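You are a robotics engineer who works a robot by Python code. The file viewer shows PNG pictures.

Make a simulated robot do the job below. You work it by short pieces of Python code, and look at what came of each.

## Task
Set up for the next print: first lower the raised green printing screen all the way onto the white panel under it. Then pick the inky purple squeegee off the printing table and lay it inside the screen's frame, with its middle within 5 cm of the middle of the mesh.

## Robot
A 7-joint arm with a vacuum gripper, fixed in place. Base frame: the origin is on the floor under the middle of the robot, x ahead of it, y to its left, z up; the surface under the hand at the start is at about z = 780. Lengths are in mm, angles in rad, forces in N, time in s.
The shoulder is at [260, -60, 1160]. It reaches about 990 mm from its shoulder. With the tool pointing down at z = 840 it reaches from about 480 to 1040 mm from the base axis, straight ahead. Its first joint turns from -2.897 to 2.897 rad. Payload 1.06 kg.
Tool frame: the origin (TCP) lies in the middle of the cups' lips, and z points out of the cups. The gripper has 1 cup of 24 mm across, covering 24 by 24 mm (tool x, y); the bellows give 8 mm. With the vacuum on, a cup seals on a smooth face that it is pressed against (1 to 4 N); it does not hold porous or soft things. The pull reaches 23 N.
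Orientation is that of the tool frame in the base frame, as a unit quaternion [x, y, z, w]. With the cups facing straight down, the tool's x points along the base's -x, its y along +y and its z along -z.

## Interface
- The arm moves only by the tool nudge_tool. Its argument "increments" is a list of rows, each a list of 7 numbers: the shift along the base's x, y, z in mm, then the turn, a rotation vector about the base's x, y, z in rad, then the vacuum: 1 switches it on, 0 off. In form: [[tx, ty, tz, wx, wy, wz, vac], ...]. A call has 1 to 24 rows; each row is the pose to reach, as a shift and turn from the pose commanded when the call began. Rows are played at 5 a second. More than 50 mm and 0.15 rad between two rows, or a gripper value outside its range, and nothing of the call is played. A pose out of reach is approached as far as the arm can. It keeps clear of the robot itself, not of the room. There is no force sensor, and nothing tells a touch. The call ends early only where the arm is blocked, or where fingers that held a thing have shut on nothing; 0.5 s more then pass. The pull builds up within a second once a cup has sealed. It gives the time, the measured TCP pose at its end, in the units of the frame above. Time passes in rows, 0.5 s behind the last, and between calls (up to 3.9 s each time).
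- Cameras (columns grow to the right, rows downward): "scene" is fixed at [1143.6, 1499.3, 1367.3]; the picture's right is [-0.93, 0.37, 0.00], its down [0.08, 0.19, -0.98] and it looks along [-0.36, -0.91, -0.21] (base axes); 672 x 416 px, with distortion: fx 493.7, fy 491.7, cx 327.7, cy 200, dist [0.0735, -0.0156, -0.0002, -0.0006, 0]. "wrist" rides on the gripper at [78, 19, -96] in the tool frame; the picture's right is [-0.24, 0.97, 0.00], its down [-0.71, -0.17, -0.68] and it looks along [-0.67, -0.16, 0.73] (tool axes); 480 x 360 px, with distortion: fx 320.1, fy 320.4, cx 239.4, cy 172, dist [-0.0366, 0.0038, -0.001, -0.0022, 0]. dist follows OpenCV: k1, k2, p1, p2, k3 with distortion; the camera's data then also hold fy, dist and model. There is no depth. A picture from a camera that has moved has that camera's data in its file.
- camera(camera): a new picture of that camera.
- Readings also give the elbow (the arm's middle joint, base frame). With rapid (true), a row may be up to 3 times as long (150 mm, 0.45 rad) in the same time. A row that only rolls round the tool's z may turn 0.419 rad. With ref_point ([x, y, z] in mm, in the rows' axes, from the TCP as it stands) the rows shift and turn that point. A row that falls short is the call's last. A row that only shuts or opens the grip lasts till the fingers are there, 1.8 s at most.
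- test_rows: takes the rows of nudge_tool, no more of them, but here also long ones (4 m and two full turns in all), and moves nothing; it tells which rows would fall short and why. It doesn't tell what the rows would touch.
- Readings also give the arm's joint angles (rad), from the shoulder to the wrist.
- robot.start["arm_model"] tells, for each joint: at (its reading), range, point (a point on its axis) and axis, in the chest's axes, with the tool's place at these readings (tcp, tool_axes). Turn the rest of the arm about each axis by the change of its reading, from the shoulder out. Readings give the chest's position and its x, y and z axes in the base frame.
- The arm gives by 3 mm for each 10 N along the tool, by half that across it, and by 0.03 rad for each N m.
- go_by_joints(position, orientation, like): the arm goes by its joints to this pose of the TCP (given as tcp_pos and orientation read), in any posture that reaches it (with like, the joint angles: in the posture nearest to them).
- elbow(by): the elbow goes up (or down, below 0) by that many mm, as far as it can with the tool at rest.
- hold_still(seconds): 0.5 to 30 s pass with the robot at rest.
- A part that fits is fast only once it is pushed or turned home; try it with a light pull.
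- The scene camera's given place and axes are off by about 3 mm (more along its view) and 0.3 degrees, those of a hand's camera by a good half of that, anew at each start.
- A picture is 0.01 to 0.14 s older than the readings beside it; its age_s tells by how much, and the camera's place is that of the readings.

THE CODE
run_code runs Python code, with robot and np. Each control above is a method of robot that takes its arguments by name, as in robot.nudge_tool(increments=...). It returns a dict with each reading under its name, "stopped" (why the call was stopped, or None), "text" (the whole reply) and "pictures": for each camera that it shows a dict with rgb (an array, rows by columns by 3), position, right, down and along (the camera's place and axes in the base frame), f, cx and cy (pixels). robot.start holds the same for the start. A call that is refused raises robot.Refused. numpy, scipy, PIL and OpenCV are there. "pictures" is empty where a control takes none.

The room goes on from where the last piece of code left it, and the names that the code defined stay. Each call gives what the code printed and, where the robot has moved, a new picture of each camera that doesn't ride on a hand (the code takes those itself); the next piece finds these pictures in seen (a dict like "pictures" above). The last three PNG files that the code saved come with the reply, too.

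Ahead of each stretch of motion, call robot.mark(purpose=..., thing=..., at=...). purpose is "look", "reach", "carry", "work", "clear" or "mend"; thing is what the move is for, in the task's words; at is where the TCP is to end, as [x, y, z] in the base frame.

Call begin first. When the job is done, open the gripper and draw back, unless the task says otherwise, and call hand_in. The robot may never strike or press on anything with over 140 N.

Request:
begin()

```text
The code runs in /workdir/runs/start0.
clock: 0.0
tcp_pos: [359.8, 346.6, 1427.0]
orientation: [-0.001, 1.0, 0.0, 0.0]
joint angles: [-1.47, 0.021, 0.03, 1.51, 0.0, 1.611, 1.497]
elbow: [262.5, -11.9, 1573.0]
chest position: [260.8, 0.9, 1159.1]
chest axes: [[1.0, -0.0002, -0.0008], [0.0002, 1.0, -0.0003], [0.0008, 0.0003, 1.0]]
at 0 s; pictures: scene
```

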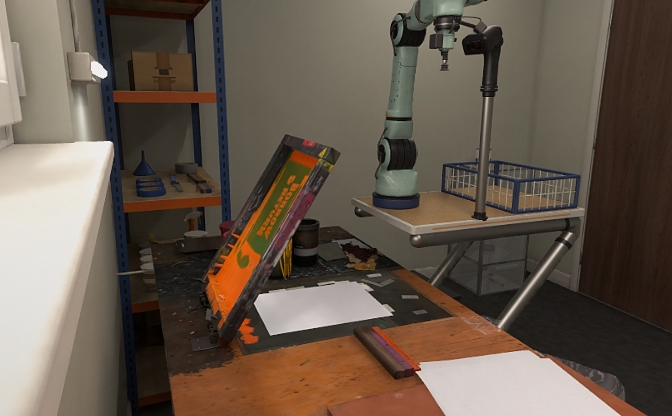

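```python
from PIL import Image
import cv2
print({k:v for k,v in robot.start.items() if k!='pictures'})
s=robot.camera(camera='scene'); w=robot.camera(camera='wrist')
print(s['text']); print(w['text'])
S0=s['pictures']['scene']; W0=w['pictures']['wrist']
print({k:v for k,v in S0.items() if k!='rgb'}); print({k:v for k,v in W0.items() if k!='rgb'})
Image.fromarray(S0['rgb']).resize((672*2,416*2),Image.LANCZOS).save('s.png')
Image.fromarray(W0['rgb']).resize((960,720),Image.LANCZOS).save('w.png')
Image.fromarray(S0['rgb'][110:400,170:470]).resize((1200,1160),Image.BICUBIC).save('s2.png')
```

```text
{'stopped': None, 'text': 'clock: 0.0\ntcp_pos: [359.8, 346.6, 1427.0]\norientation: [-0.001, 1.0, 0.0, 0.0]\njoint angles: [-1.47, 0.021, 0.03, 1.51, 0.0, 1.611, 1.497]\nelbow: [262.5, -11.9, 1573.0]\nchest position: [260.8, 0.9, 1159.1]\nchest axes: [[1.0, -0.0002, -0.0008], [0.0002, 1.0, -0.0003], [0.0008, 0.0003, 1.0]]', 'clock': 0.0, 'tcp_pos': [359.8, 346.6, 1427.0], 'orientation': [-0.001, 1.0, 0.0, 0.0], 'joint angles': [-1.47, 0.021, 0.03, 1.51, 0.0, 1.611, 1.497], 'elbow': [262.5, -11.9, 1573.0], 'chest position': [260.8, 0.9, 1159.1], 'chest axes': [[1.0, -0.0002, -0.0008], [0.0002, 1.0, -0.0003], [0.0008, 0.0003, 1.0]], 'arm_model': {'at': [-1.46939, 0.02094, 0.0288, 1.51006, -0.0007, 1.61059, 1.49837], 'range': [[-2.86234, 2.86234], [-1.46608, 2.05949], [-2.56563, 2.56563], [0.03491, 2.56563], [-2.86234, 2.86234], [-2.00713, 2.00713], [-3.00197, 3.00197]], 'point': [[-0.8, -60.3, -149.5], [-0.9, -60.3, 0.5], [-0.7, -57.8, 124.5], [2.5, -12.4, 413.0], [10.9, 102.9, 457.2], [96.9, 346.4, 467.3], [97.0, 346.4, 397.3]], 'axis': [[0.0008, 0.0003, -1.0], [-0.9949, 0.1013, -0.0007], [0.0014, 0.0205, 0.9998], [-0.9974, 0.0725, -0.0001], [0.0725, 0.9966, 0.0401], [-0.9974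, 0.0726, -0.0008], [0.0008, 0.0003, -1.0]], 'slides': [False, False, False, False, False, False, False], 'tcp': [97.1, 346.4, 269.3], 'tool_axes': [[-1.0, 0.0002, -0.0008], [0.0002, 1.0, 0.0003], [0.0008, 0.0003, -1.0]]}}
taken
taken
{'position': array([1143.6, 1499.3, 1367.3]), 'right': array([-0.9302,  0.367 ,  0.    ]), 'down': array([ 0.0761,  0.193 , -0.9782]), 'along': array([-0.359 , -0.91  , -0.2075]), 'f': 493.7, 'cx': 327.7, 'cy': 200.0, 'fy': 491.7, 'dist': array([ 0.0735, -0.0156, -0.0002, -0.0006,  0.    ]), 'model': 'radial', 'age_s': 0.024}
{'position': array([ 282.3,  365.9, 1523.3]), 'right': array([ 2.354e-01,  9.719e-01, -1.000e-04]), 'down': array([ 0.7088, -0.1716,  0.6842]), 'along': array([ 0.665 , -0.1612, -0.7293]), 'f': 320.1, 'cx': 239.4, 'cy': 172.0, 'fy': 320.4, 'dist': array([-0.0366,  0.0038, -0.001 , -0.0022,  0.    ]), 'model': 'radial', 'age_s': 0.039}
at 0 s; pictures: s.png, w.png, s2.png
```

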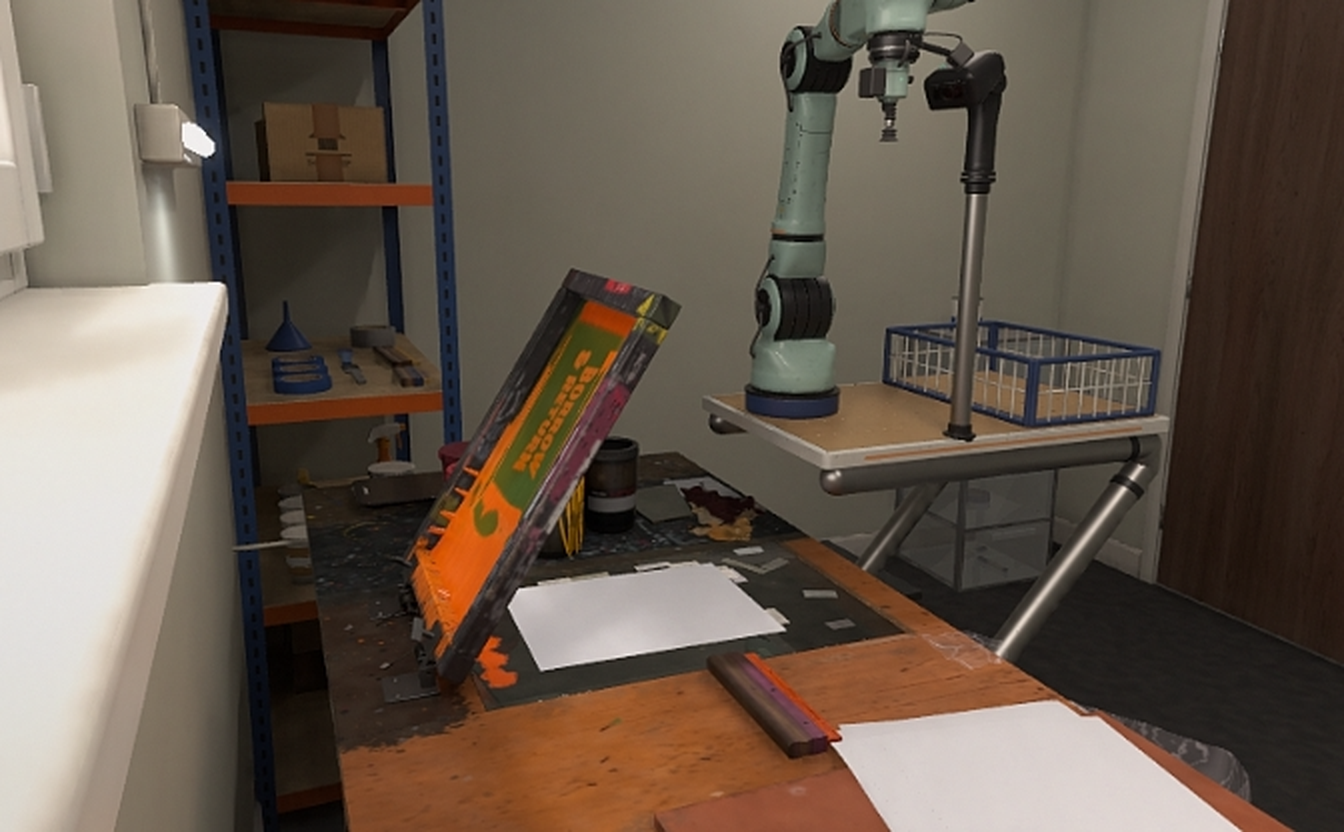

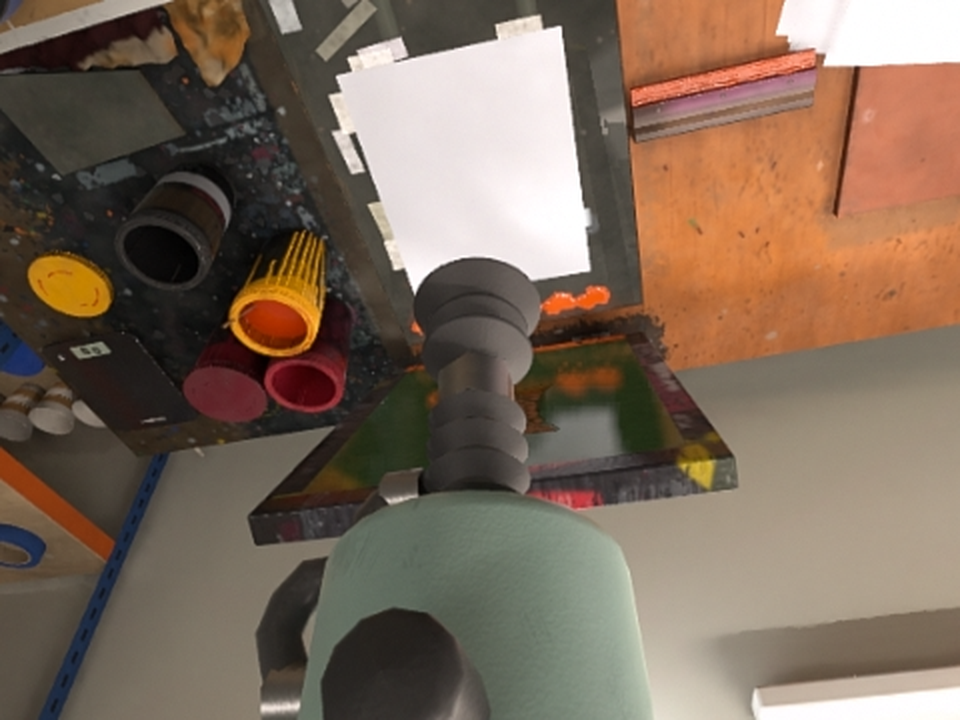

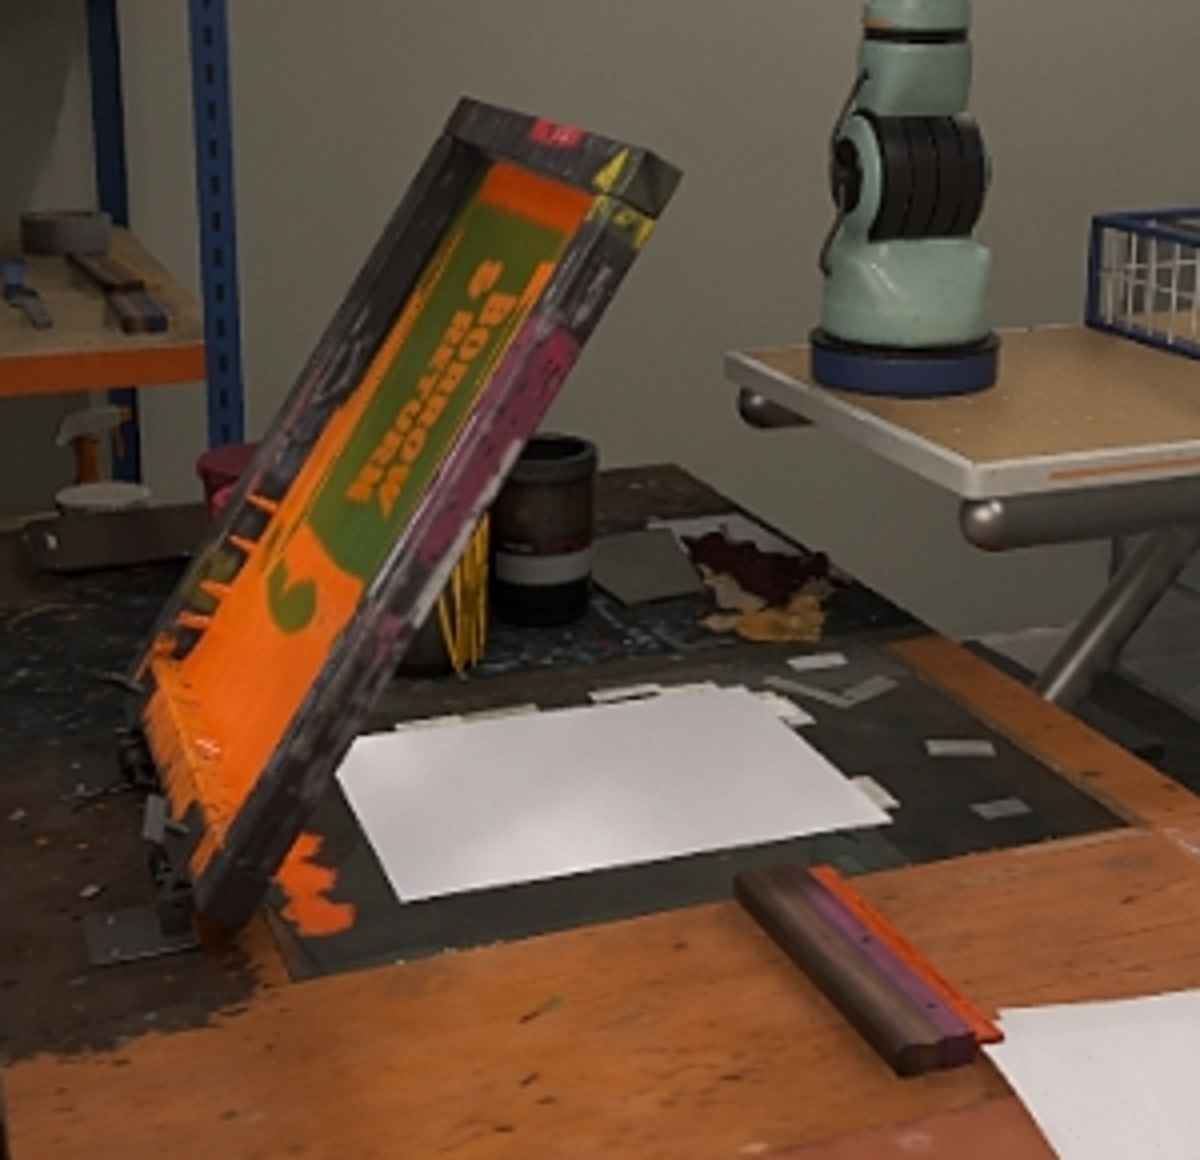

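```python
def K(c): return np.array([[c['f'],0,c['cx']],[0,c['fy'],c['cy']],[0,0,1.]])
def Rm(c): return np.array([c['right'],c['down'],c['along']],float)
def ray(c,uv):
    p=cv2.undistortPoints(np.array([[uv]],float),K(c),np.array(c['dist']))[0,0]
    d=Rm(c).T@np.array([p[0],p[1],1]); return np.array(c['position'],float),d/np.linalg.norm(d)
def onz(c,uv,z):
    o,d=ray(c,uv); return o+d*(z-o[2])/d[2]
def proj(c,P):
    P=np.atleast_2d(np.array(P,float)); q=(P-c['position'])@Rm(c).T
    return cv2.projectPoints(q,np.zeros(3),np.zeros(3),K(c),np.array(c['dist']))[0][:,0]
def tri(*obs):
    A=np.zeros((3,3));b=np.zeros(3);rs=[]
    for c,uv in obs:
        o,d=ray(c,uv);M=np.eye(3)-np.outer(d,d);A+=M;b+=M@o;rs.append((o,M))
    P=np.linalg.solve(A,b); return P.round(1),[round(float(np.linalg.norm(M@(P-o))),1) for o,M in rs]
from PIL import ImageDraw
def crop(c,x0,y0,x1,y1,k,name,gam=1.0,pts=None,lines=None,grid=10):
    a=c['rgb'][y0:y1,x0:x1]
    a=(255*(a/255.)**gam).astype(np.uint8)
    im=Image.fromarray(a).resize(((x1-x0)*k,(y1-y0)*k),Image.BICUBIC); d=ImageDraw.Draw(im)
    T=lambda p:((p[0]-x0+.5)*k,(p[1]-y0+.5)*k)
    for x in range((x0//grid+1)*grid,x1,grid):
        X=T((x,0))[0]; d.line([X,0,X,8],fill='cyan'); d.text((X+2,8),str(x),fill='cyan')
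        for y in range((y0//grid+1)*grid,y1,grid):
            Y=T((0,y))[1]; d.point([(X,Y),(X+1,Y),(X,Y+1),(X+1,Y+1)],fill='cyan')
    for y in range((y0//grid+1)*grid,y1,grid):
        Y=T((0,y))[1]; d.line([0,Y,8,Y],fill='cyan'); d.text((10,Y-5),str(y),fill='cyan')
    if pts is not None:
        for p in proj(c,pts):
            X,Y=T(p); d.ellipse([X-3,Y-3,X+3,Y+3],outline='lime')
    if lines is not None:
        for l in lines:
            P=np.linspace(l[0],l[1],12); d.line([T(p) for p in proj(c,P)],fill='lime')
    im.save(name)
np.set_printoptions(suppress=True,precision=3)
crop(S0,260,120,360,200,12,'a.png',0.7)
crop(S0,180,260,290,365,10,'b.png',0.6)
crop(W0,110,140,390,290,5,'c.png',0.7)
# paper corners
print(tri((S0,(392.7,315)),(W0,(280.3,13))))
print(tri((S0,(270,335)),(W0,(295,135.5))))
print(tri((S0,(356,281)),(W0,(167.5,37.5))))
```

```text
(array([519.2, 400.3, 781.3]), [1.2, 1.2])
(array([858.5, 390.5, 781.5]), [1.7, 1.7])
(array([510. , 141.8, 783.7]), [0.7, 0.7])
at 0 s; pictures: a.png, b.png, c.png
```

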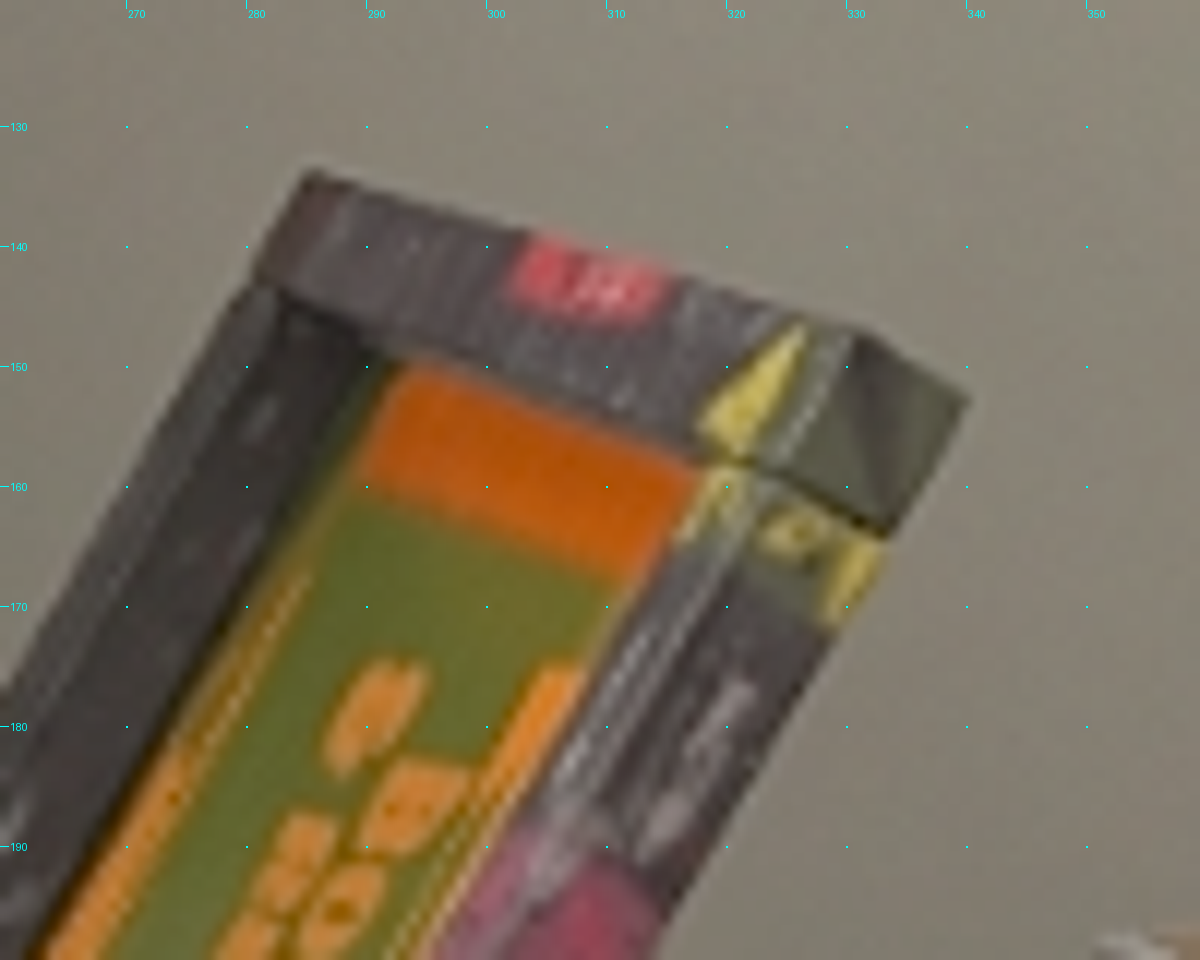

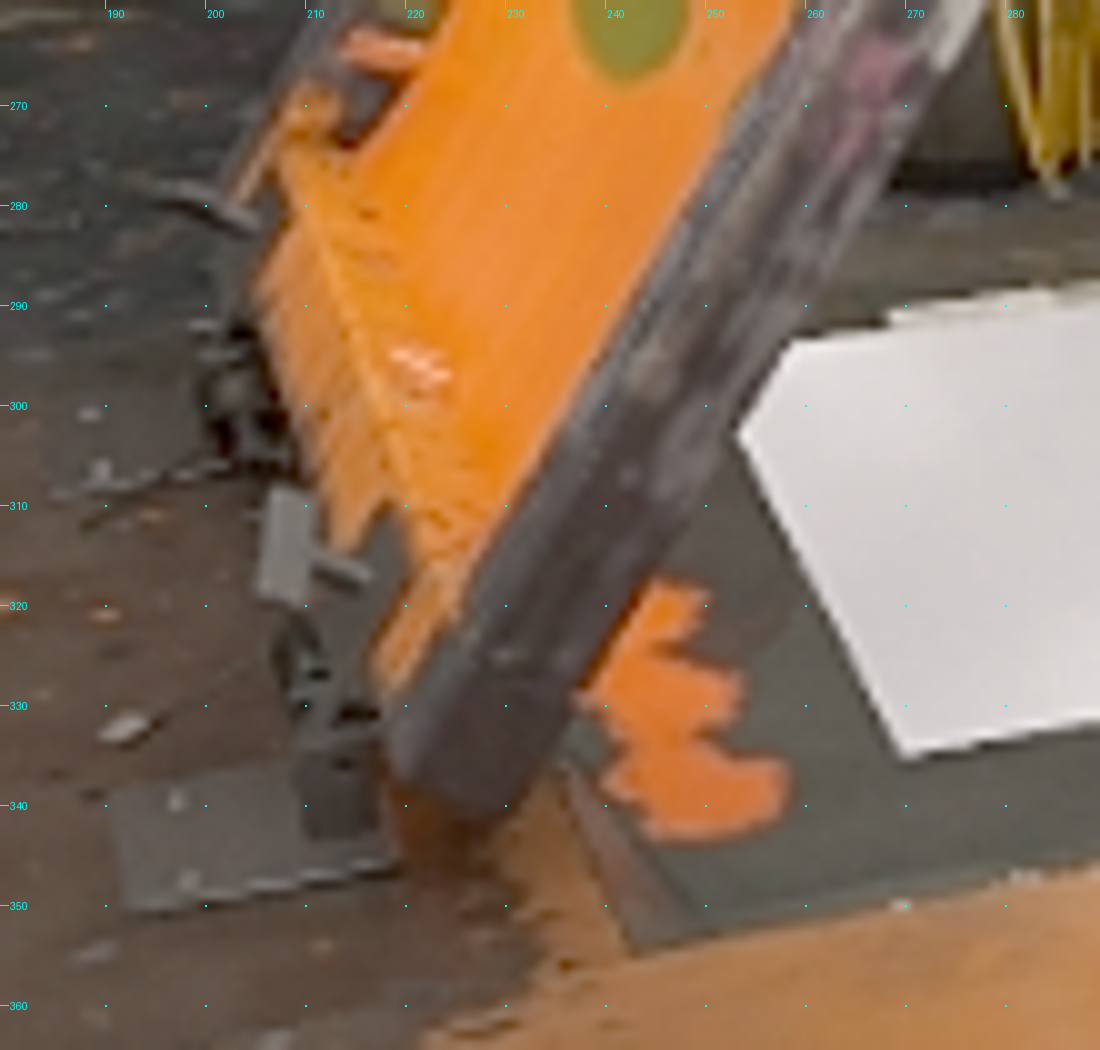

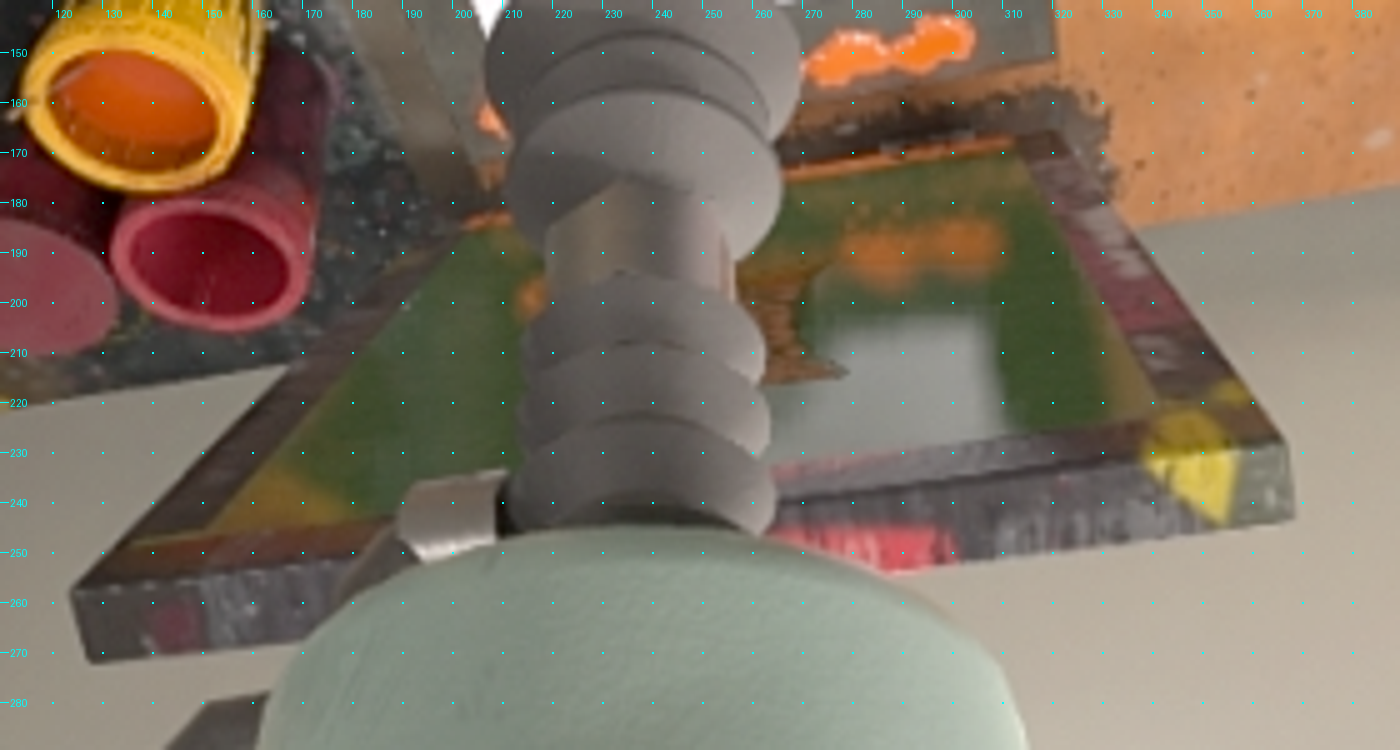

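```python
A=tri((S0,(330.6,146.5)),(W0,(368.5,243)));print('top +y upper',A)
B=tri((S0,(340.5,152.7)),(W0,(366.7,227.3)));print('top +y under',B)
C=tri((S0,(285.3,133.4)),(W0,(127,272.3)));print('top -y upper',C)
D=tri((S0,(228,342.3)),(W0,(320,165.5)));print('bottom +y under',D)
for uv in [(192,350.5),(219,346.5),(190,338.5),(184,309.5),(208,306.5),(243,355.5)]: print(uv,onz(S0,uv,781))
crop(S0,340,315,440,390,12,'a.png',0.7)
crop(W0,300,10,420,85,10,'b.png',0.8)
crop(S0,340,0,600,260,4,'c.png',0.7,grid=20)
```

```text
top +y upper (array([ 723.6,  458.8, 1251. ]), [3.6, 3.6])
top +y under (array([ 700.1,  459.2, 1237.2]), [2.2, 2.2])
top -y upper (array([ 713.3,   67.4, 1252.7]), [3.6, 3.6])
bottom +y under (array([969. , 448.6, 810.8]), [4.7, 4.7])
(192, 350.5) [1046.462  391.406  781.   ]
(219, 346.5) [985.504 396.752 781.   ]
(190, 338.5) [1044.305  329.908  781.   ]
(184, 309.5) [1040.924  151.297  781.   ]
(208, 306.5) [976.757 156.562 781.   ]
(243, 355.5) [941.635 459.298 781.   ]
at 0 s; pictures: a.png, b.png, c.png
```

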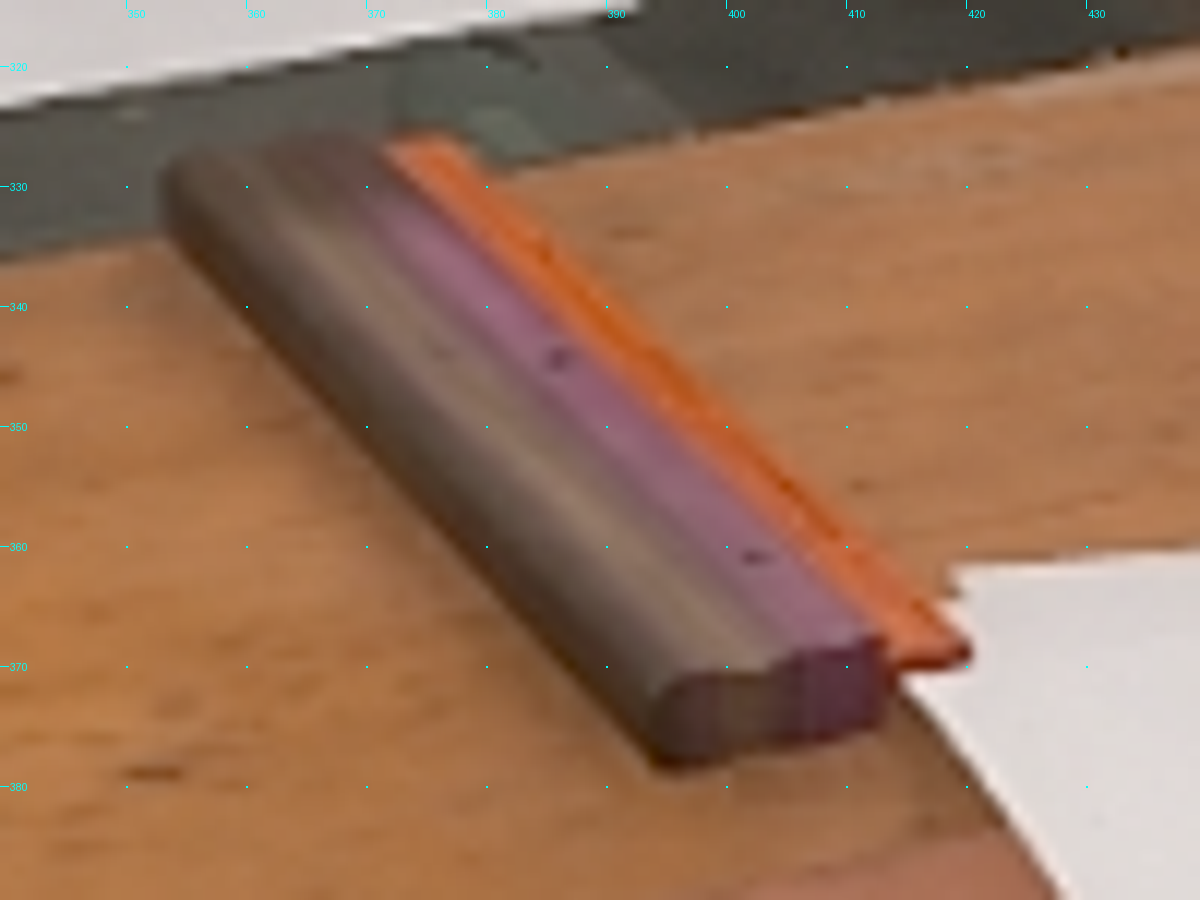

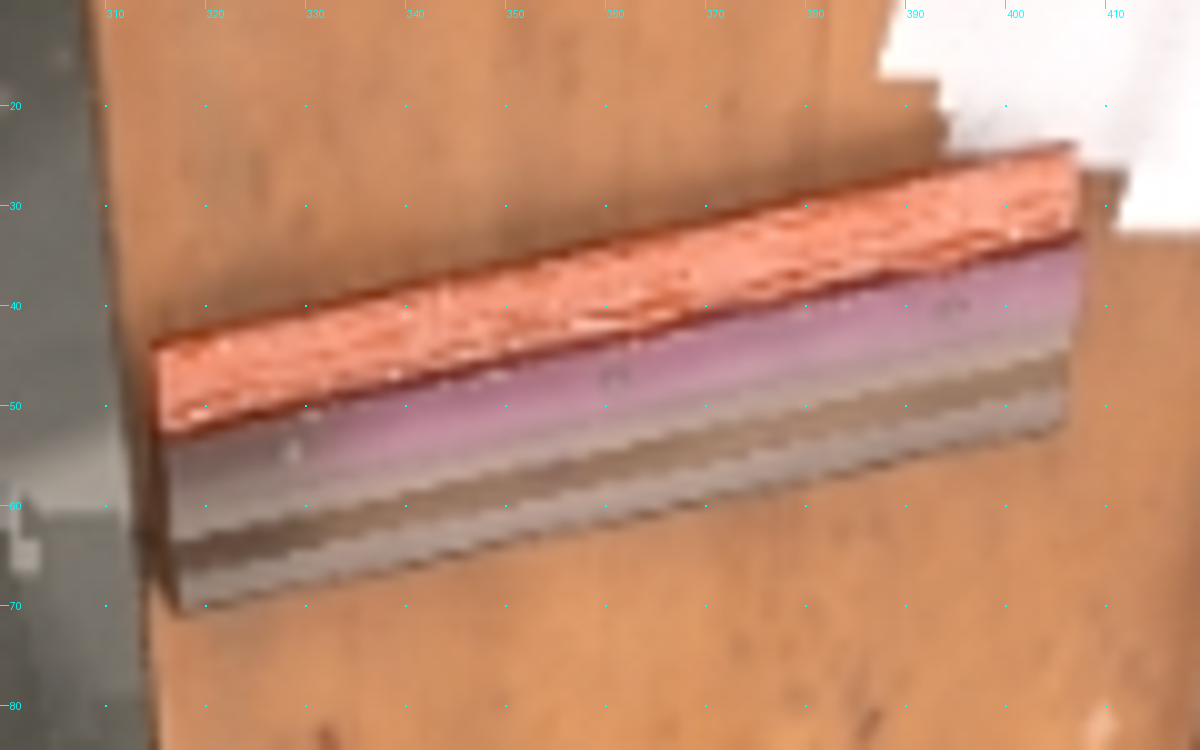

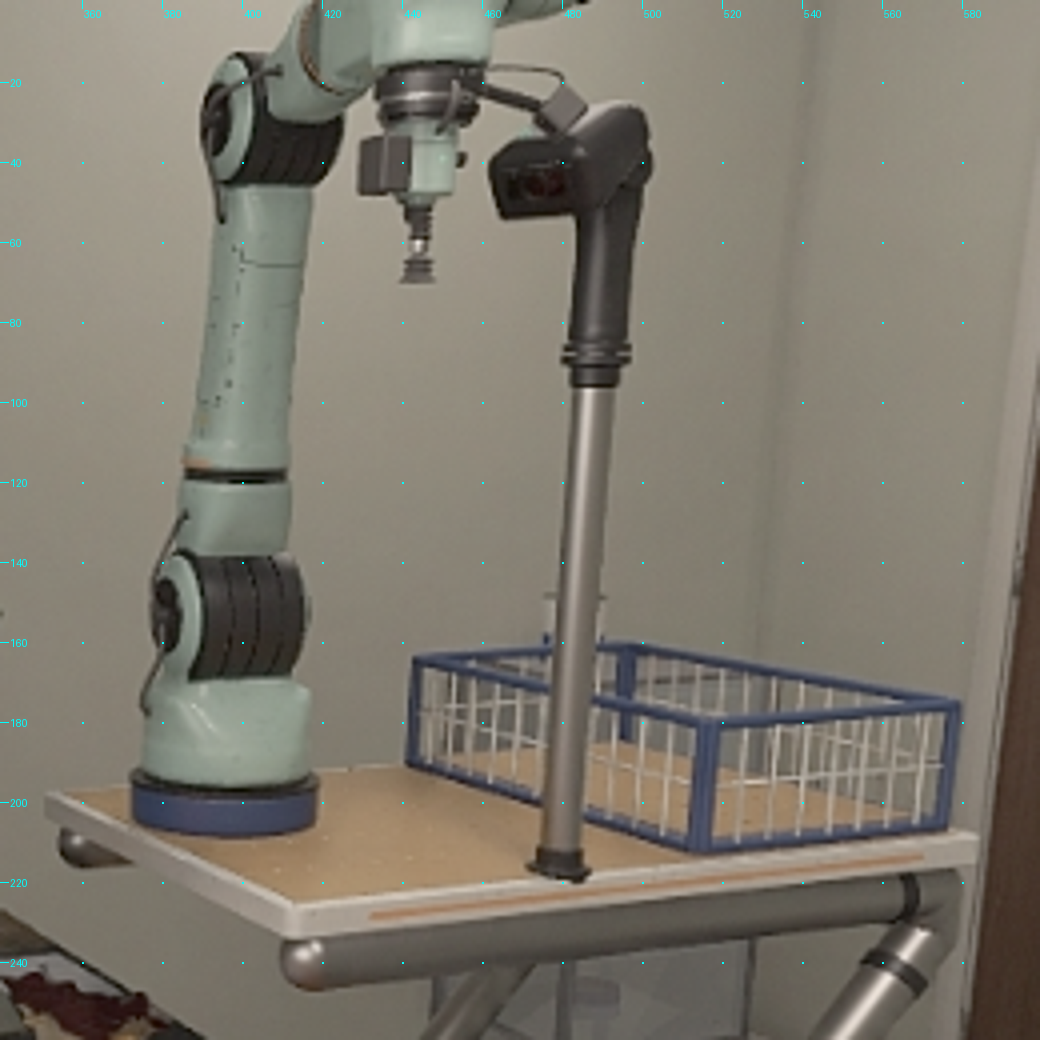

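```python
def avg(cam,n=6):
    ps=[robot.camera(camera=cam)['pictures'][cam] for _ in range(n)]
    c=dict(ps[-1]); c['rgb']=np.mean([p['rgb'].astype(float) for p in ps],0).round().astype(np.uint8); 
    print(np.abs(ps[0]['rgb'].astype(int)-ps[-1]['rgb']).mean())
    return c
S1=avg('scene',2)
crop(S0,310,235,470,340,8,'a.png',0.7)
crop(W0,0,0,220,150,6,'b.png',0.7)
crop(S0,180,270,250,360,14,'c.png',0.45,grid=5)
print(proj(S0,[359.8,346.6,1427]))
```

```text
0.7972839877136753
[[443.28   71.873]]
at 0 s; pictures: a.png, b.png, c.png
```

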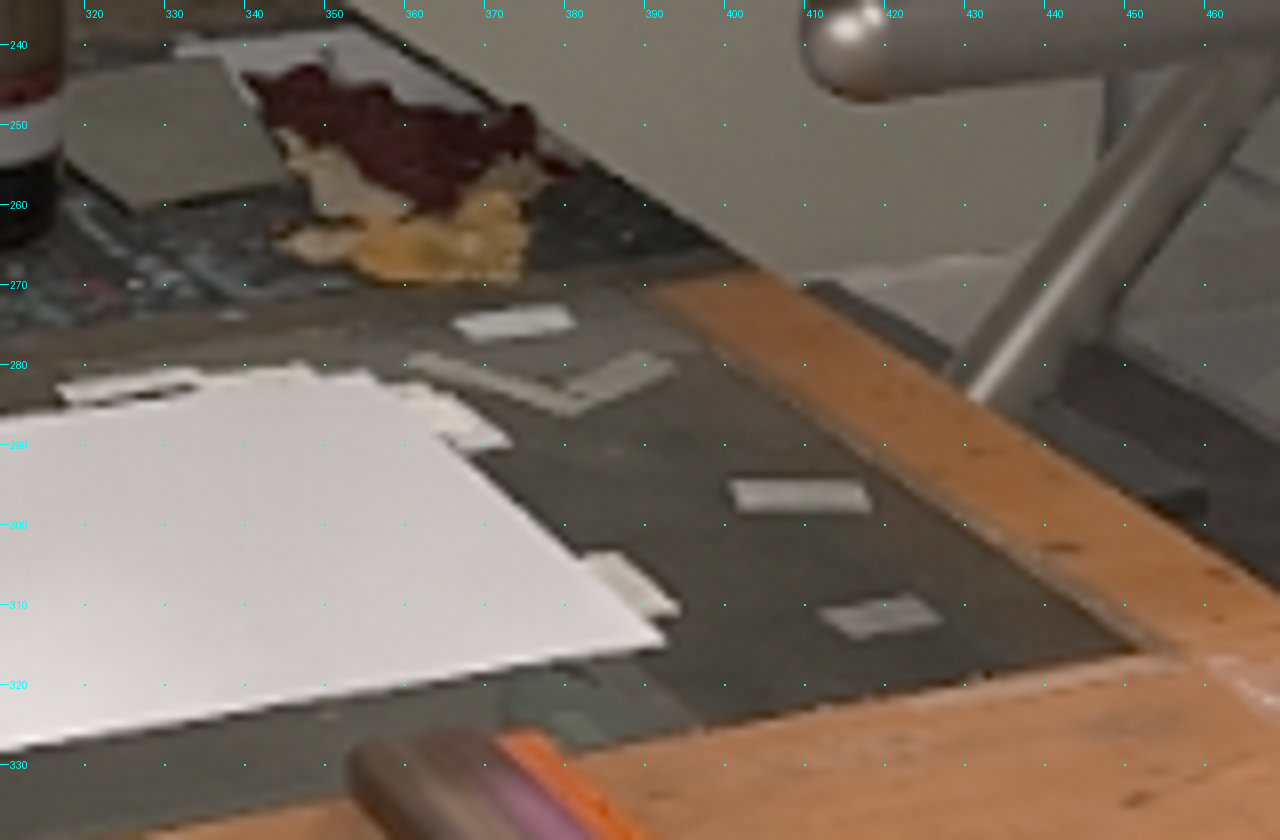

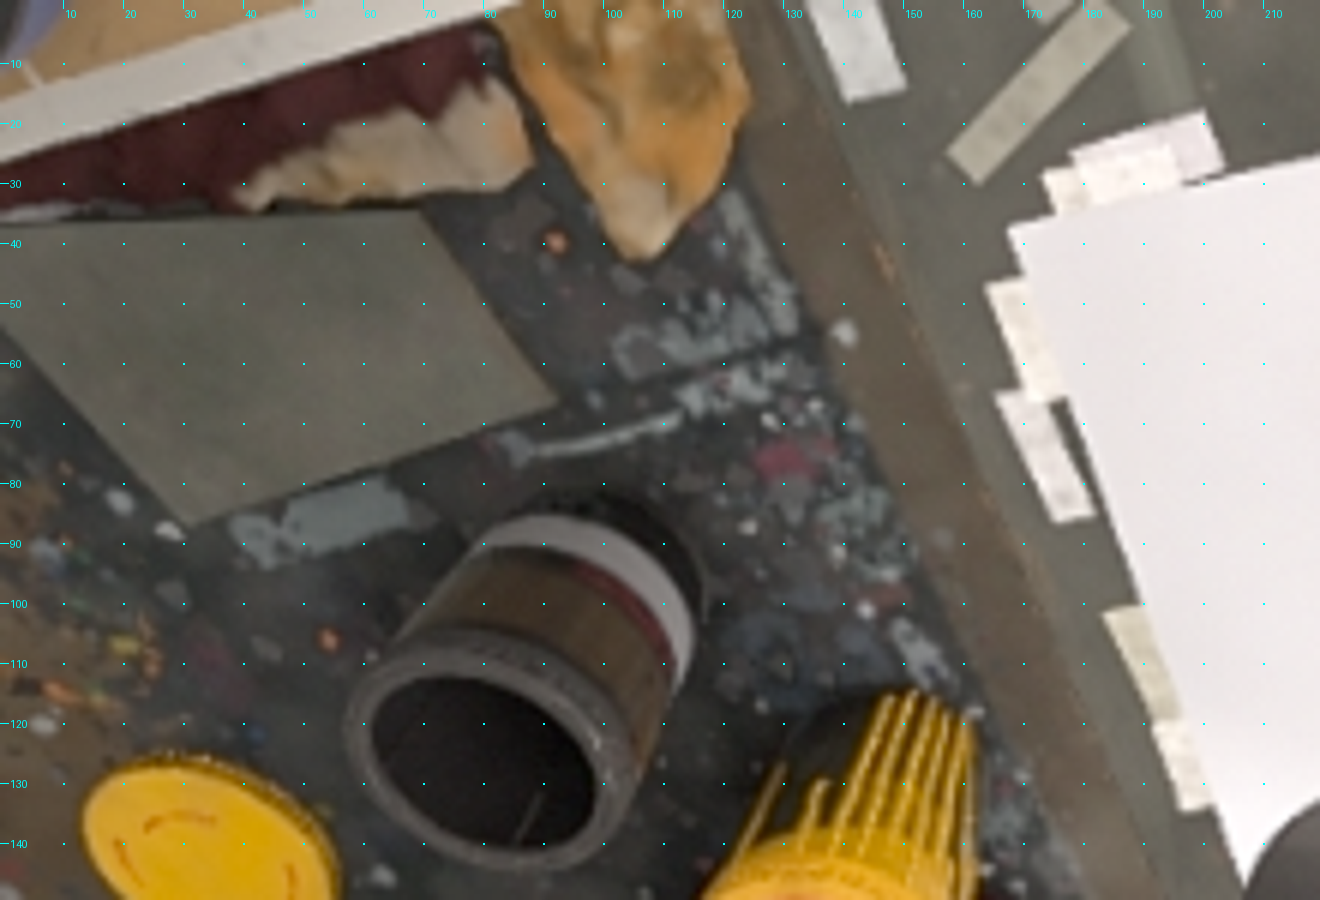

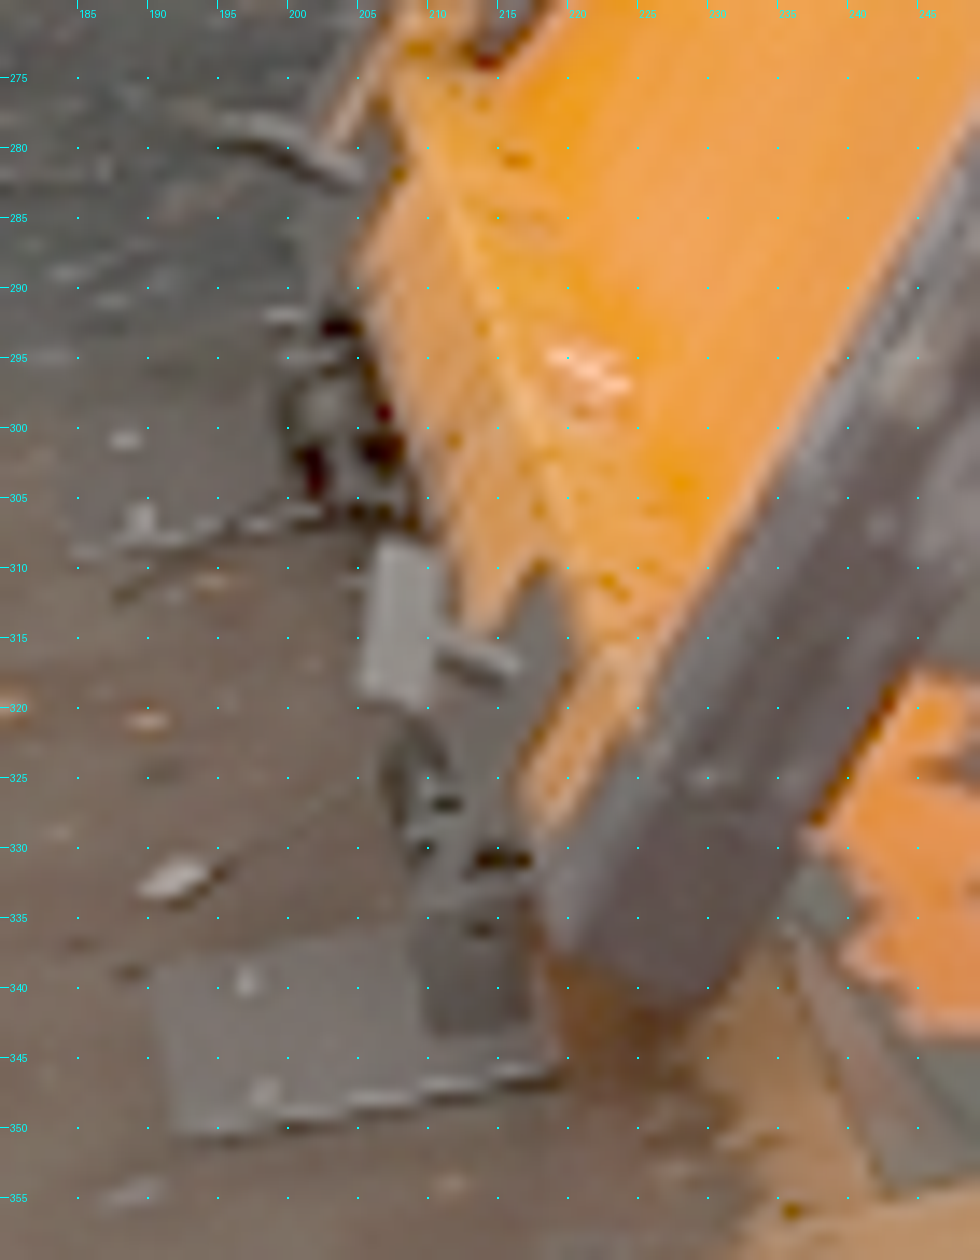

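```python
from scipy.optimize import least_squares
from scipy.spatial.transform import Rotation as Ro
W0['tcp']=np.array(w['tcp_pos']) if 'tcp_pos' in w else np.array(robot.start['tcp_pos']); W0['q']=np.array(robot.start['orientation'])
def adj(c,p):
    c2=dict(c); R=Rm(c); u,_,vt=np.linalg.svd(R); R=u@vt
    R2=Ro.from_rotvec(p[3:6]).as_matrix()@R
    c2['position']=np.array(c['position'])+R.T@p[:3]; c2['right'],c2['down'],c2['along']=R2; return c2
M=[((392.7,315),(280.3,13),1),((269.8,335.3),(295,135.5),1),((355.5,280.7),(167.2,37.2),1),((373.5,290),(200,17.5),1),((316,282.5),(175,86.5),1),((368.7,277.2),(150.5,14),1),
((326.5,260.5),(92.5,66.3),0),((386,344.2),(361,47),0),((402.4,360.8),(394.5,40),0),((420.3,368),(407,23.7),0),
((330.6,146.5),(368.5,243),0),((340.5,152.7),(366.7,227.3),0),((285.3,133.4),(127,272.3),0),((228,342.3),(320,165.5),0)]
X0=np.array([tri((S0,a),(W0,b))[0] for a,b,_ in M])
def res(v):
    s_,w_=adj(S0,v[:6]),adj(W0,v[6:12]); zt=v[12]; X=v[13:].reshape(-1,3)
    r=[((proj(s_,X)-[m[0] for m in M])/0.5).ravel(),((proj(w_,X)-[m[1] for m in M])/0.5).ravel(),
       v[:3]/[3,3,5],v[3:6]/0.005,v[6:9]/2,v[9:12]/0.004,[(X[i,2]-zt)/0.7 for i,m in enumerate(M) if m[2]],[(zt-781)/4],
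       (proj(s_,[359.8,346.6,1427])[0]-[443.8,70])/0.7]
    return np.concatenate(r)
so=least_squares(res,np.r_[np.zeros(12),781,X0.ravel()],x_scale='jac');v=so.x
print(v[:13],so.cost);X=v[13:].reshape(-1,3);print(X)
pS,pW=v[:6],v[6:12]; Sa,Wa=adj(S0,pS),adj(W0,pW)
d=X[11]-X[13];print(np.linalg.norm(d),np.degrees(np.arctan2(d[2],np.hypot(d[0],d[1]))),np.linalg.norm(X[10]-X[11]),X[10]-X[12])
am=robot.start['arm_model'];CH=np.array(robot.start['chest position']);CA=np.array(robot.start['chest axes']).T
lo,hi=np.array(am['range']).T
def fk(q,pts=False):
    R=np.eye(3);t=np.zeros(3);P=[]
    for i in range(7):
        p=np.array(am['point'][i]);a=np.array(am['axis'][i]);a/=np.linalg.norm(a)
        P.append(CH+CA@(R@p+t))
        Ri=Ro.from_rotvec(a*(q[i]-am['at'][i])).as_matrix()
        t=R@(p-Ri@p)+t;R=R@Ri
    pos=CH+CA@(R@am['tcp']+t);Rt=CA@R@np.array(am['tool_axes']).T
    return (pos,Rt,np.array(P)) if pts else (pos,Rt)
print(fk(robot.start['joint angles'],True))
```

```text
[  0.559   1.192   2.388   0.003   0.      0.002   0.24    0.865  -0.575
   0.002  -0.     -0.002 779.043] 5.4836160689526965
[[ 521.3    402.112  778.996]
 [ 860.743  392.413  779.049]
 [ 511.852  140.853  779.19 ]
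 [ 489.606  227.535  778.88 ]
 [ 634.343  111.642  779.169]
 [ 456.054  124.513  778.913]
 [ 531.661  -61.323  784.746]
 [ 631.061  570.408  798.915]
 [ 631.819  645.705  798.385]
 [ 603.939  673.333  791.009]
 [ 725.901  460.225 1248.916]
 [ 702.926  460.67  1235.337]
 [ 714.709   66.333 1249.905]
 [ 970.962  450.195  809.809]]
503.017408839304 57.77380611848359 26.692124178078206 [ 11.193 393.892  -0.989]
(array([ 357.314,  347.493, 1428.166]), array([[-1.   , -0.003, -0.001],
       [-0.003,  1.   , -0.   ],
       [ 0.001, -0.   , -1.   ]]), array([[ 259.868,  -59.445, 1009.619],
       [ 259.888,  -59.4  , 1159.619],
       [ 260.187,  -56.855, 1283.618],
       [ 263.554,  -11.346, 1572.099],
       [ 271.805,  103.98 , 1616.258],
       [ 357.421,  347.623, 1626.167],
       [ 357.412,  347.577, 1556.166]]))
at 0 s; pictures: none, as the robot has not moved
```

```python
ax=X[10]-X[12];ax[2]=0;ax/=np.linalg.norm(ax); ex=np.cross(ax,[0,0,1.]); ez=np.array([0,0,1.])
def onplane(c,uv,P,n):
    o,d=ray(c,uv);return o+d*((P-o)@n)/(d@n)
print(ax,ex)
for uv in [(209.5,343.5),(217.3,342.7),(192,350),(219.5,346)]: print(uv,onz(Sa,uv,782.5))
Pc=onz(Sa,(213.5,343),782.5)
for uv in [(208.7,335),(216.8,333.5),(213.7,336)]: print(uv,onplane(Sa,uv,Pc,ax))
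th0=np.radians(57.8)
U=lambda t:-ex*np.cos(t)+ez*np.sin(t); N=lambda t:ex*np.sin(t)+ez*np.cos(t)
for uv in [(324,158),(300,150.7),(282,143.3),(318,157.3),(330.6,146.5),(285.3,133.4),(219,337.5),(248,280),(302,143),(315,143)]:
    P=onplane(Sa,uv,X[10],N(th0))-X[10];print(uv,P@U(th0),P@ax)
rng=np.random.default_rng(0)
def minlean(P,n,tries=25):
    out=[]
    for k in range(tries):
        q0=rng.uniform(lo+.1,hi-.1); q0[0]=rng.uniform(-1.5,.5)
        def r(q):
            p,R=fk(q);return np.r_[(p-P)/2,(R[:,2]+n)*3]
        so=least_squares(r,q0,bounds=(lo+.03,hi-.03),max_nfev=150);p,R=fk(so.x)
        if np.linalg.norm(p-P)<1: out.append((np.degrees(np.arccos(np.clip(-R[:,2]@n,-1,1))),so.x,R[:,2]))
    out.sort(key=lambda a:a[0]);return out[0] if out else None
mid=(X[10]+X[12])/2
H=mid-U(th0)*523-N(th0)*6;print(H)
for yy in (-170,0,170):
  for t in (57.8,52,45):
    t_=np.radians(t);P=H+U(t_)*508+N(t_)*6+ax*yy
    print(yy,t,P,minlean(P,N(t_),6))
```

```text
[0.028 1.    0.   ] [ 1.    -0.028  0.   ]
(209.5, 343.5) [1004.494  386.492  782.5  ]
(217.3, 342.7) [986.84  389.606 782.5  ]
(192, 350) [1046.094  401.903  782.5  ]
(219.5, 346) [984.596 407.385 782.5  ]
(208.7, 335) [1005.605  387.362  804.908]
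(216.8, 333.5) [986.917 387.893 805.33 ]
(213.7, 336) [994.277 387.684 800.268]
(324, 158) -29.55930086265899 -2.0069764783041877
(300, 150.7) -32.88454723154767 -184.73494165713143
(282, 143.3) -30.732989998256954 -372.62155341920106
(318, 157.3) -32.82106593828806 -39.15616936550935
(330.6, 146.5) 0.5931445581844275 -2.6396181362294584
(285.3, 133.4) 1.1047419653725645 -396.5307243492115
(219, 337.5) -498.50828692501074 -0.7802670697930979
(248, 280) -360.577581240187 -28.167666957760776
(302, 143) -11.618239388276244 -203.48695239129904
(315, 143) -1.7225050837941085 -110.75218617035077
[993.812 255.507 803.654]
-170 57.8 [ 723.466   93.12  1236.718] (np.float64(6.8891007678956875), array([0.321, 0.823, 1.128, 1.34 , 0.018, 1.977, 1.988]), array([-0.79 ,  0.104, -0.604]))
-170 52 [ 681.079   94.325 1207.658] (np.float64(0.0), array([ 0.485,  1.046,  1.229,  1.476,  2.832, -1.932, -0.7  ]), array([-0.788,  0.022, -0.616]))
-170 45 [ 634.159   95.658 1167.107] (np.float64(0.0), array([ 0.579,  1.226,  1.479,  1.684,  2.609, -1.806,  1.864]), array([-0.707,  0.02 , -0.707]))
0 57.8 [ 728.295  263.052 1236.718] (np.float64(5.970095771364327), array([ 0.008,  1.045,  1.314,  1.036, -0.061,  1.977, -1.479]), array([-0.813,  0.115, -0.571]))
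0 52 [ 685.908  264.256 1207.658] (np.float64(0.0), array([ 0.095,  1.194,  1.279,  1.172,  2.832, -1.921,  1.867]), array([-0.788,  0.022, -0.616]))
0 45 [ 638.987  265.589 1167.107] (np.float64(0.0), array([ 0.164,  1.077,  1.514,  1.567, -0.301,  1.654, -0.715]), array([-0.707,  0.02 , -0.707]))
170 57.8 [ 733.124  432.983 1236.718] (np.float64(17.981458796454078), array([-0.378,  1.338,  1.301,  0.386,  2.832, -1.977,  1.476]), array([-0.741,  0.312, -0.594]))
170 52 [ 690.737  434.187 1207.658] (np.float64(4.022111229579474), array([-0.418,  1.182,  1.34 ,  0.662, -0.262,  1.977, -1.431]), array([-0.767,  0.086, -0.636]))
170 45 [ 643.816  435.521 1167.107] (np.float64(0.0), array([-0.73 ,  0.923,  0.25 ,  0.857,  0.437,  1.844,  2.972]), array([-0.707,  0.02 , -0.707]))
at 0 s; pictures: none, as the robot has not moved
```

```python
def minlean1(P,n,q0,m=0.03):
    def r(q):
        p,R=fk(q);return np.r_[(p-P)/2,(R[:,2]+n)*3,(q-q0)*0.02]
    so=least_squares(r,q0,bounds=(lo+m,hi-m),max_nfev=300);p,R,Pj=fk(so.x,True)
    return round(np.degrees(np.arccos(np.clip(-R[:,2]@n,-1,1))),1),so.x,R[:,2],Pj[3]
qg=np.array([0.1,1.0,1.25,1.1,0,1.95,1.0])
for yy in (-120,-90,-60,-30,0):
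    for off,du in ((0,0),(30,0),(60,30)):
        P=H+U(th0)*(508+du)+N(th0)*(6+off)+ax*yy
        print(yy,off,P,*minlean1(P,N(th0),qg))
```

```text
-120 0 [ 724.886  143.1   1236.718] 5.9 [0.249 0.902 1.214 1.272 0.003 1.977 1.002] [-0.804  0.102 -0.586] [ 591.583 -105.532 1405.248]
-120 30 [ 750.262  142.379 1252.704] 11.1 [ 0.242  0.906  1.222  1.177 -0.02   1.977  1.047] [-0.76   0.169 -0.627] [ 592.805 -103.472 1403.969]
-120 60 [ 759.658  142.112 1294.076] 16.7 [ 0.285  0.91   1.346  1.111 -0.038  1.977  0.988] [-0.717  0.256 -0.649] [ 589.143 -115.834 1406.379]
-90 0 [ 725.739  173.088 1236.718] 5.5 [ 0.194  0.942  1.248  1.222 -0.009  1.977  0.994] [-0.809  0.101 -0.578] [ 602.424  -88.714 1392.625]
-90 30 [ 751.114  172.367 1252.704] 10.7 [ 0.188  0.947  1.259  1.128 -0.033  1.977  1.019] [-0.768  0.173 -0.617] [ 603.381  -86.701 1391.458]
-90 60 [ 760.51   172.1   1294.076] 16.2 [ 0.224  0.948  1.376  1.061 -0.053  1.977  0.931] [-0.728  0.259 -0.634] [ 600.195  -97.145 1394.671]
-60 0 [ 726.591  203.076 1236.718] 5.4 [ 0.135  0.979  1.274  1.167 -0.023  1.977  0.984] [-0.813  0.102 -0.574] [ 611.283  -69.11  1380.771]
-60 30 [ 751.966  202.355 1252.704] 10.7 [ 0.129  0.983  1.288  1.072 -0.05   1.977  0.936] [-0.773  0.177 -0.609] [ 612.041  -67.089 1379.641]
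-60 60 [ 761.362  202.088 1294.076] 16.0 [ 0.158  0.982  1.399  1.006 -0.071  1.977  0.856] [-0.737  0.263 -0.623] [ 609.088  -75.734 1383.838]
-30 0 [ 727.443  233.064 1236.718] 5.5 [ 0.072  1.013  1.295  1.105 -0.04   1.977  0.973] [-0.813  0.106 -0.572] [ 618.067  -47.369 1369.482]
-30 30 [ 752.818  232.343 1252.704] 10.8 [ 0.067  1.018  1.312  1.01  -0.069  1.977  0.884] [-0.776  0.184 -0.604] [ 618.665  -45.241 1368.325]
-30 60 [ 762.214  232.076 1294.076] 16.0 [ 0.089  1.013  1.419  0.943 -0.094  1.977  0.808] [-0.741  0.269 -0.615] [ 615.785  -52.22  1373.549]
0 0 [ 728.295  263.052 1236.718] 6.0 [ 0.007  1.045  1.314  1.036 -0.061  1.977  0.956] [-0.813  0.115 -0.571] [ 622.738  -23.97  1358.522]
0 30 [ 753.67   262.331 1252.704] 11.3 [ 0.001  1.05   1.336  0.941 -0.095  1.977  0.869] [-0.775  0.195 -0.601] [ 623.182  -21.611 1357.273]
0 60 [ 763.066  262.064 1294.076] 16.4 [ 0.019  1.043  1.44   0.873 -0.123  1.977  0.747] [-0.743  0.28  -0.608] [ 620.253  -27.029 1363.5  ]
at 0 s; pictures: none, as the robot has not moved
```

```python
def sdist(P,t):
    d=np.atleast_2d(P)-H; L=np.c_[d@U(t),d@ax,d@N(t)]
    e=np.maximum(np.maximum([20,-197,-21]-L,L-[523,197,6]),0);return np.linalg.norm(e,axis=1)
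def clear(q,t):
    p,R,J=fk(q,True);z=R[:,2]
    seg=lambda a,b,r:(sdist(np.linspace(a,b,20),t)-r).min()
    cam=p+R@[85,21,-104]
    return np.array([seg(J[1],J[3],55),seg(J[3],J[4],60),seg(J[4],J[5],50),seg(J[5],p-z*130,50),seg(p-z*110,p-z*60,40),seg(p-z*45,p-z*8,13),seg(cam,cam,25)]).round()
def Rtool(z,xh):
    z=z/np.linalg.norm(z);x=xh-z*(xh@z);x/=np.linalg.norm(x);return np.c_[x,np.cross(z,x),z]
def ik(P,R,q0,m=0.03,wq=0.02):
    def r(q):
        p,R2=fk(q);return np.r_[(p-P),Ro.from_matrix(R2@R.T).as_rotvec()*300,(q-q0)*wq]
    so=least_squares(r,np.clip(q0,lo+m+1e-4,hi-m-1e-4),bounds=(lo+m,hi-m),max_nfev=200);return so.x,np.linalg.norm(so.fun[:6])
qs=np.array(robot.start['joint angles'])
YY=-45
for off,du in ((30,10),(30,40),(25,70)):
    P=H+U(th0)*(508+du)+N(th0)*(6+off)+ax*YY
    ln,q,z,el=minlean1(P,N(th0),qg,0.09)
    for xh in (ax,U(th0)):
        R=Rtool(z,xh);q2,e=ik(P,R,q,0.08)
        cl=np.array([clear(qs+(q2-qs)*s,th0) for s in np.linspace(0,1,40)])
        tp=np.array([fk(qs+(q2-qs)*s)[0] for s in np.linspace(0,1,40)])
        dl=(tp[-1]-tp[0])/np.linalg.norm(tp[-1]-tp[0])
        print(off,du,P,ln,q2,round(e,2),cl.min(0),np.linalg.norm(np.cross(tp-tp[0],dl),axis=1).max())
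    print(tp[3::6])
```

```text
Traceback (most recent call last):
  File "code8", line 20, in <module>
    ln,q,z,el=minlean1(P,N(th0),qg,0.09)
              ~~~~~~~~^^^^^^^^^^^^^^^^^^
  File "code7", line 5, in minlean1
    so=least_squares(r,q0,bounds=(lo+m,hi-m),max_nfev=300);p,R,Pj=fk(so.x,True)
ValueError: Initial guess is outside of provided bounds
at 0 s; pictures: none, as the robot has not moved
```

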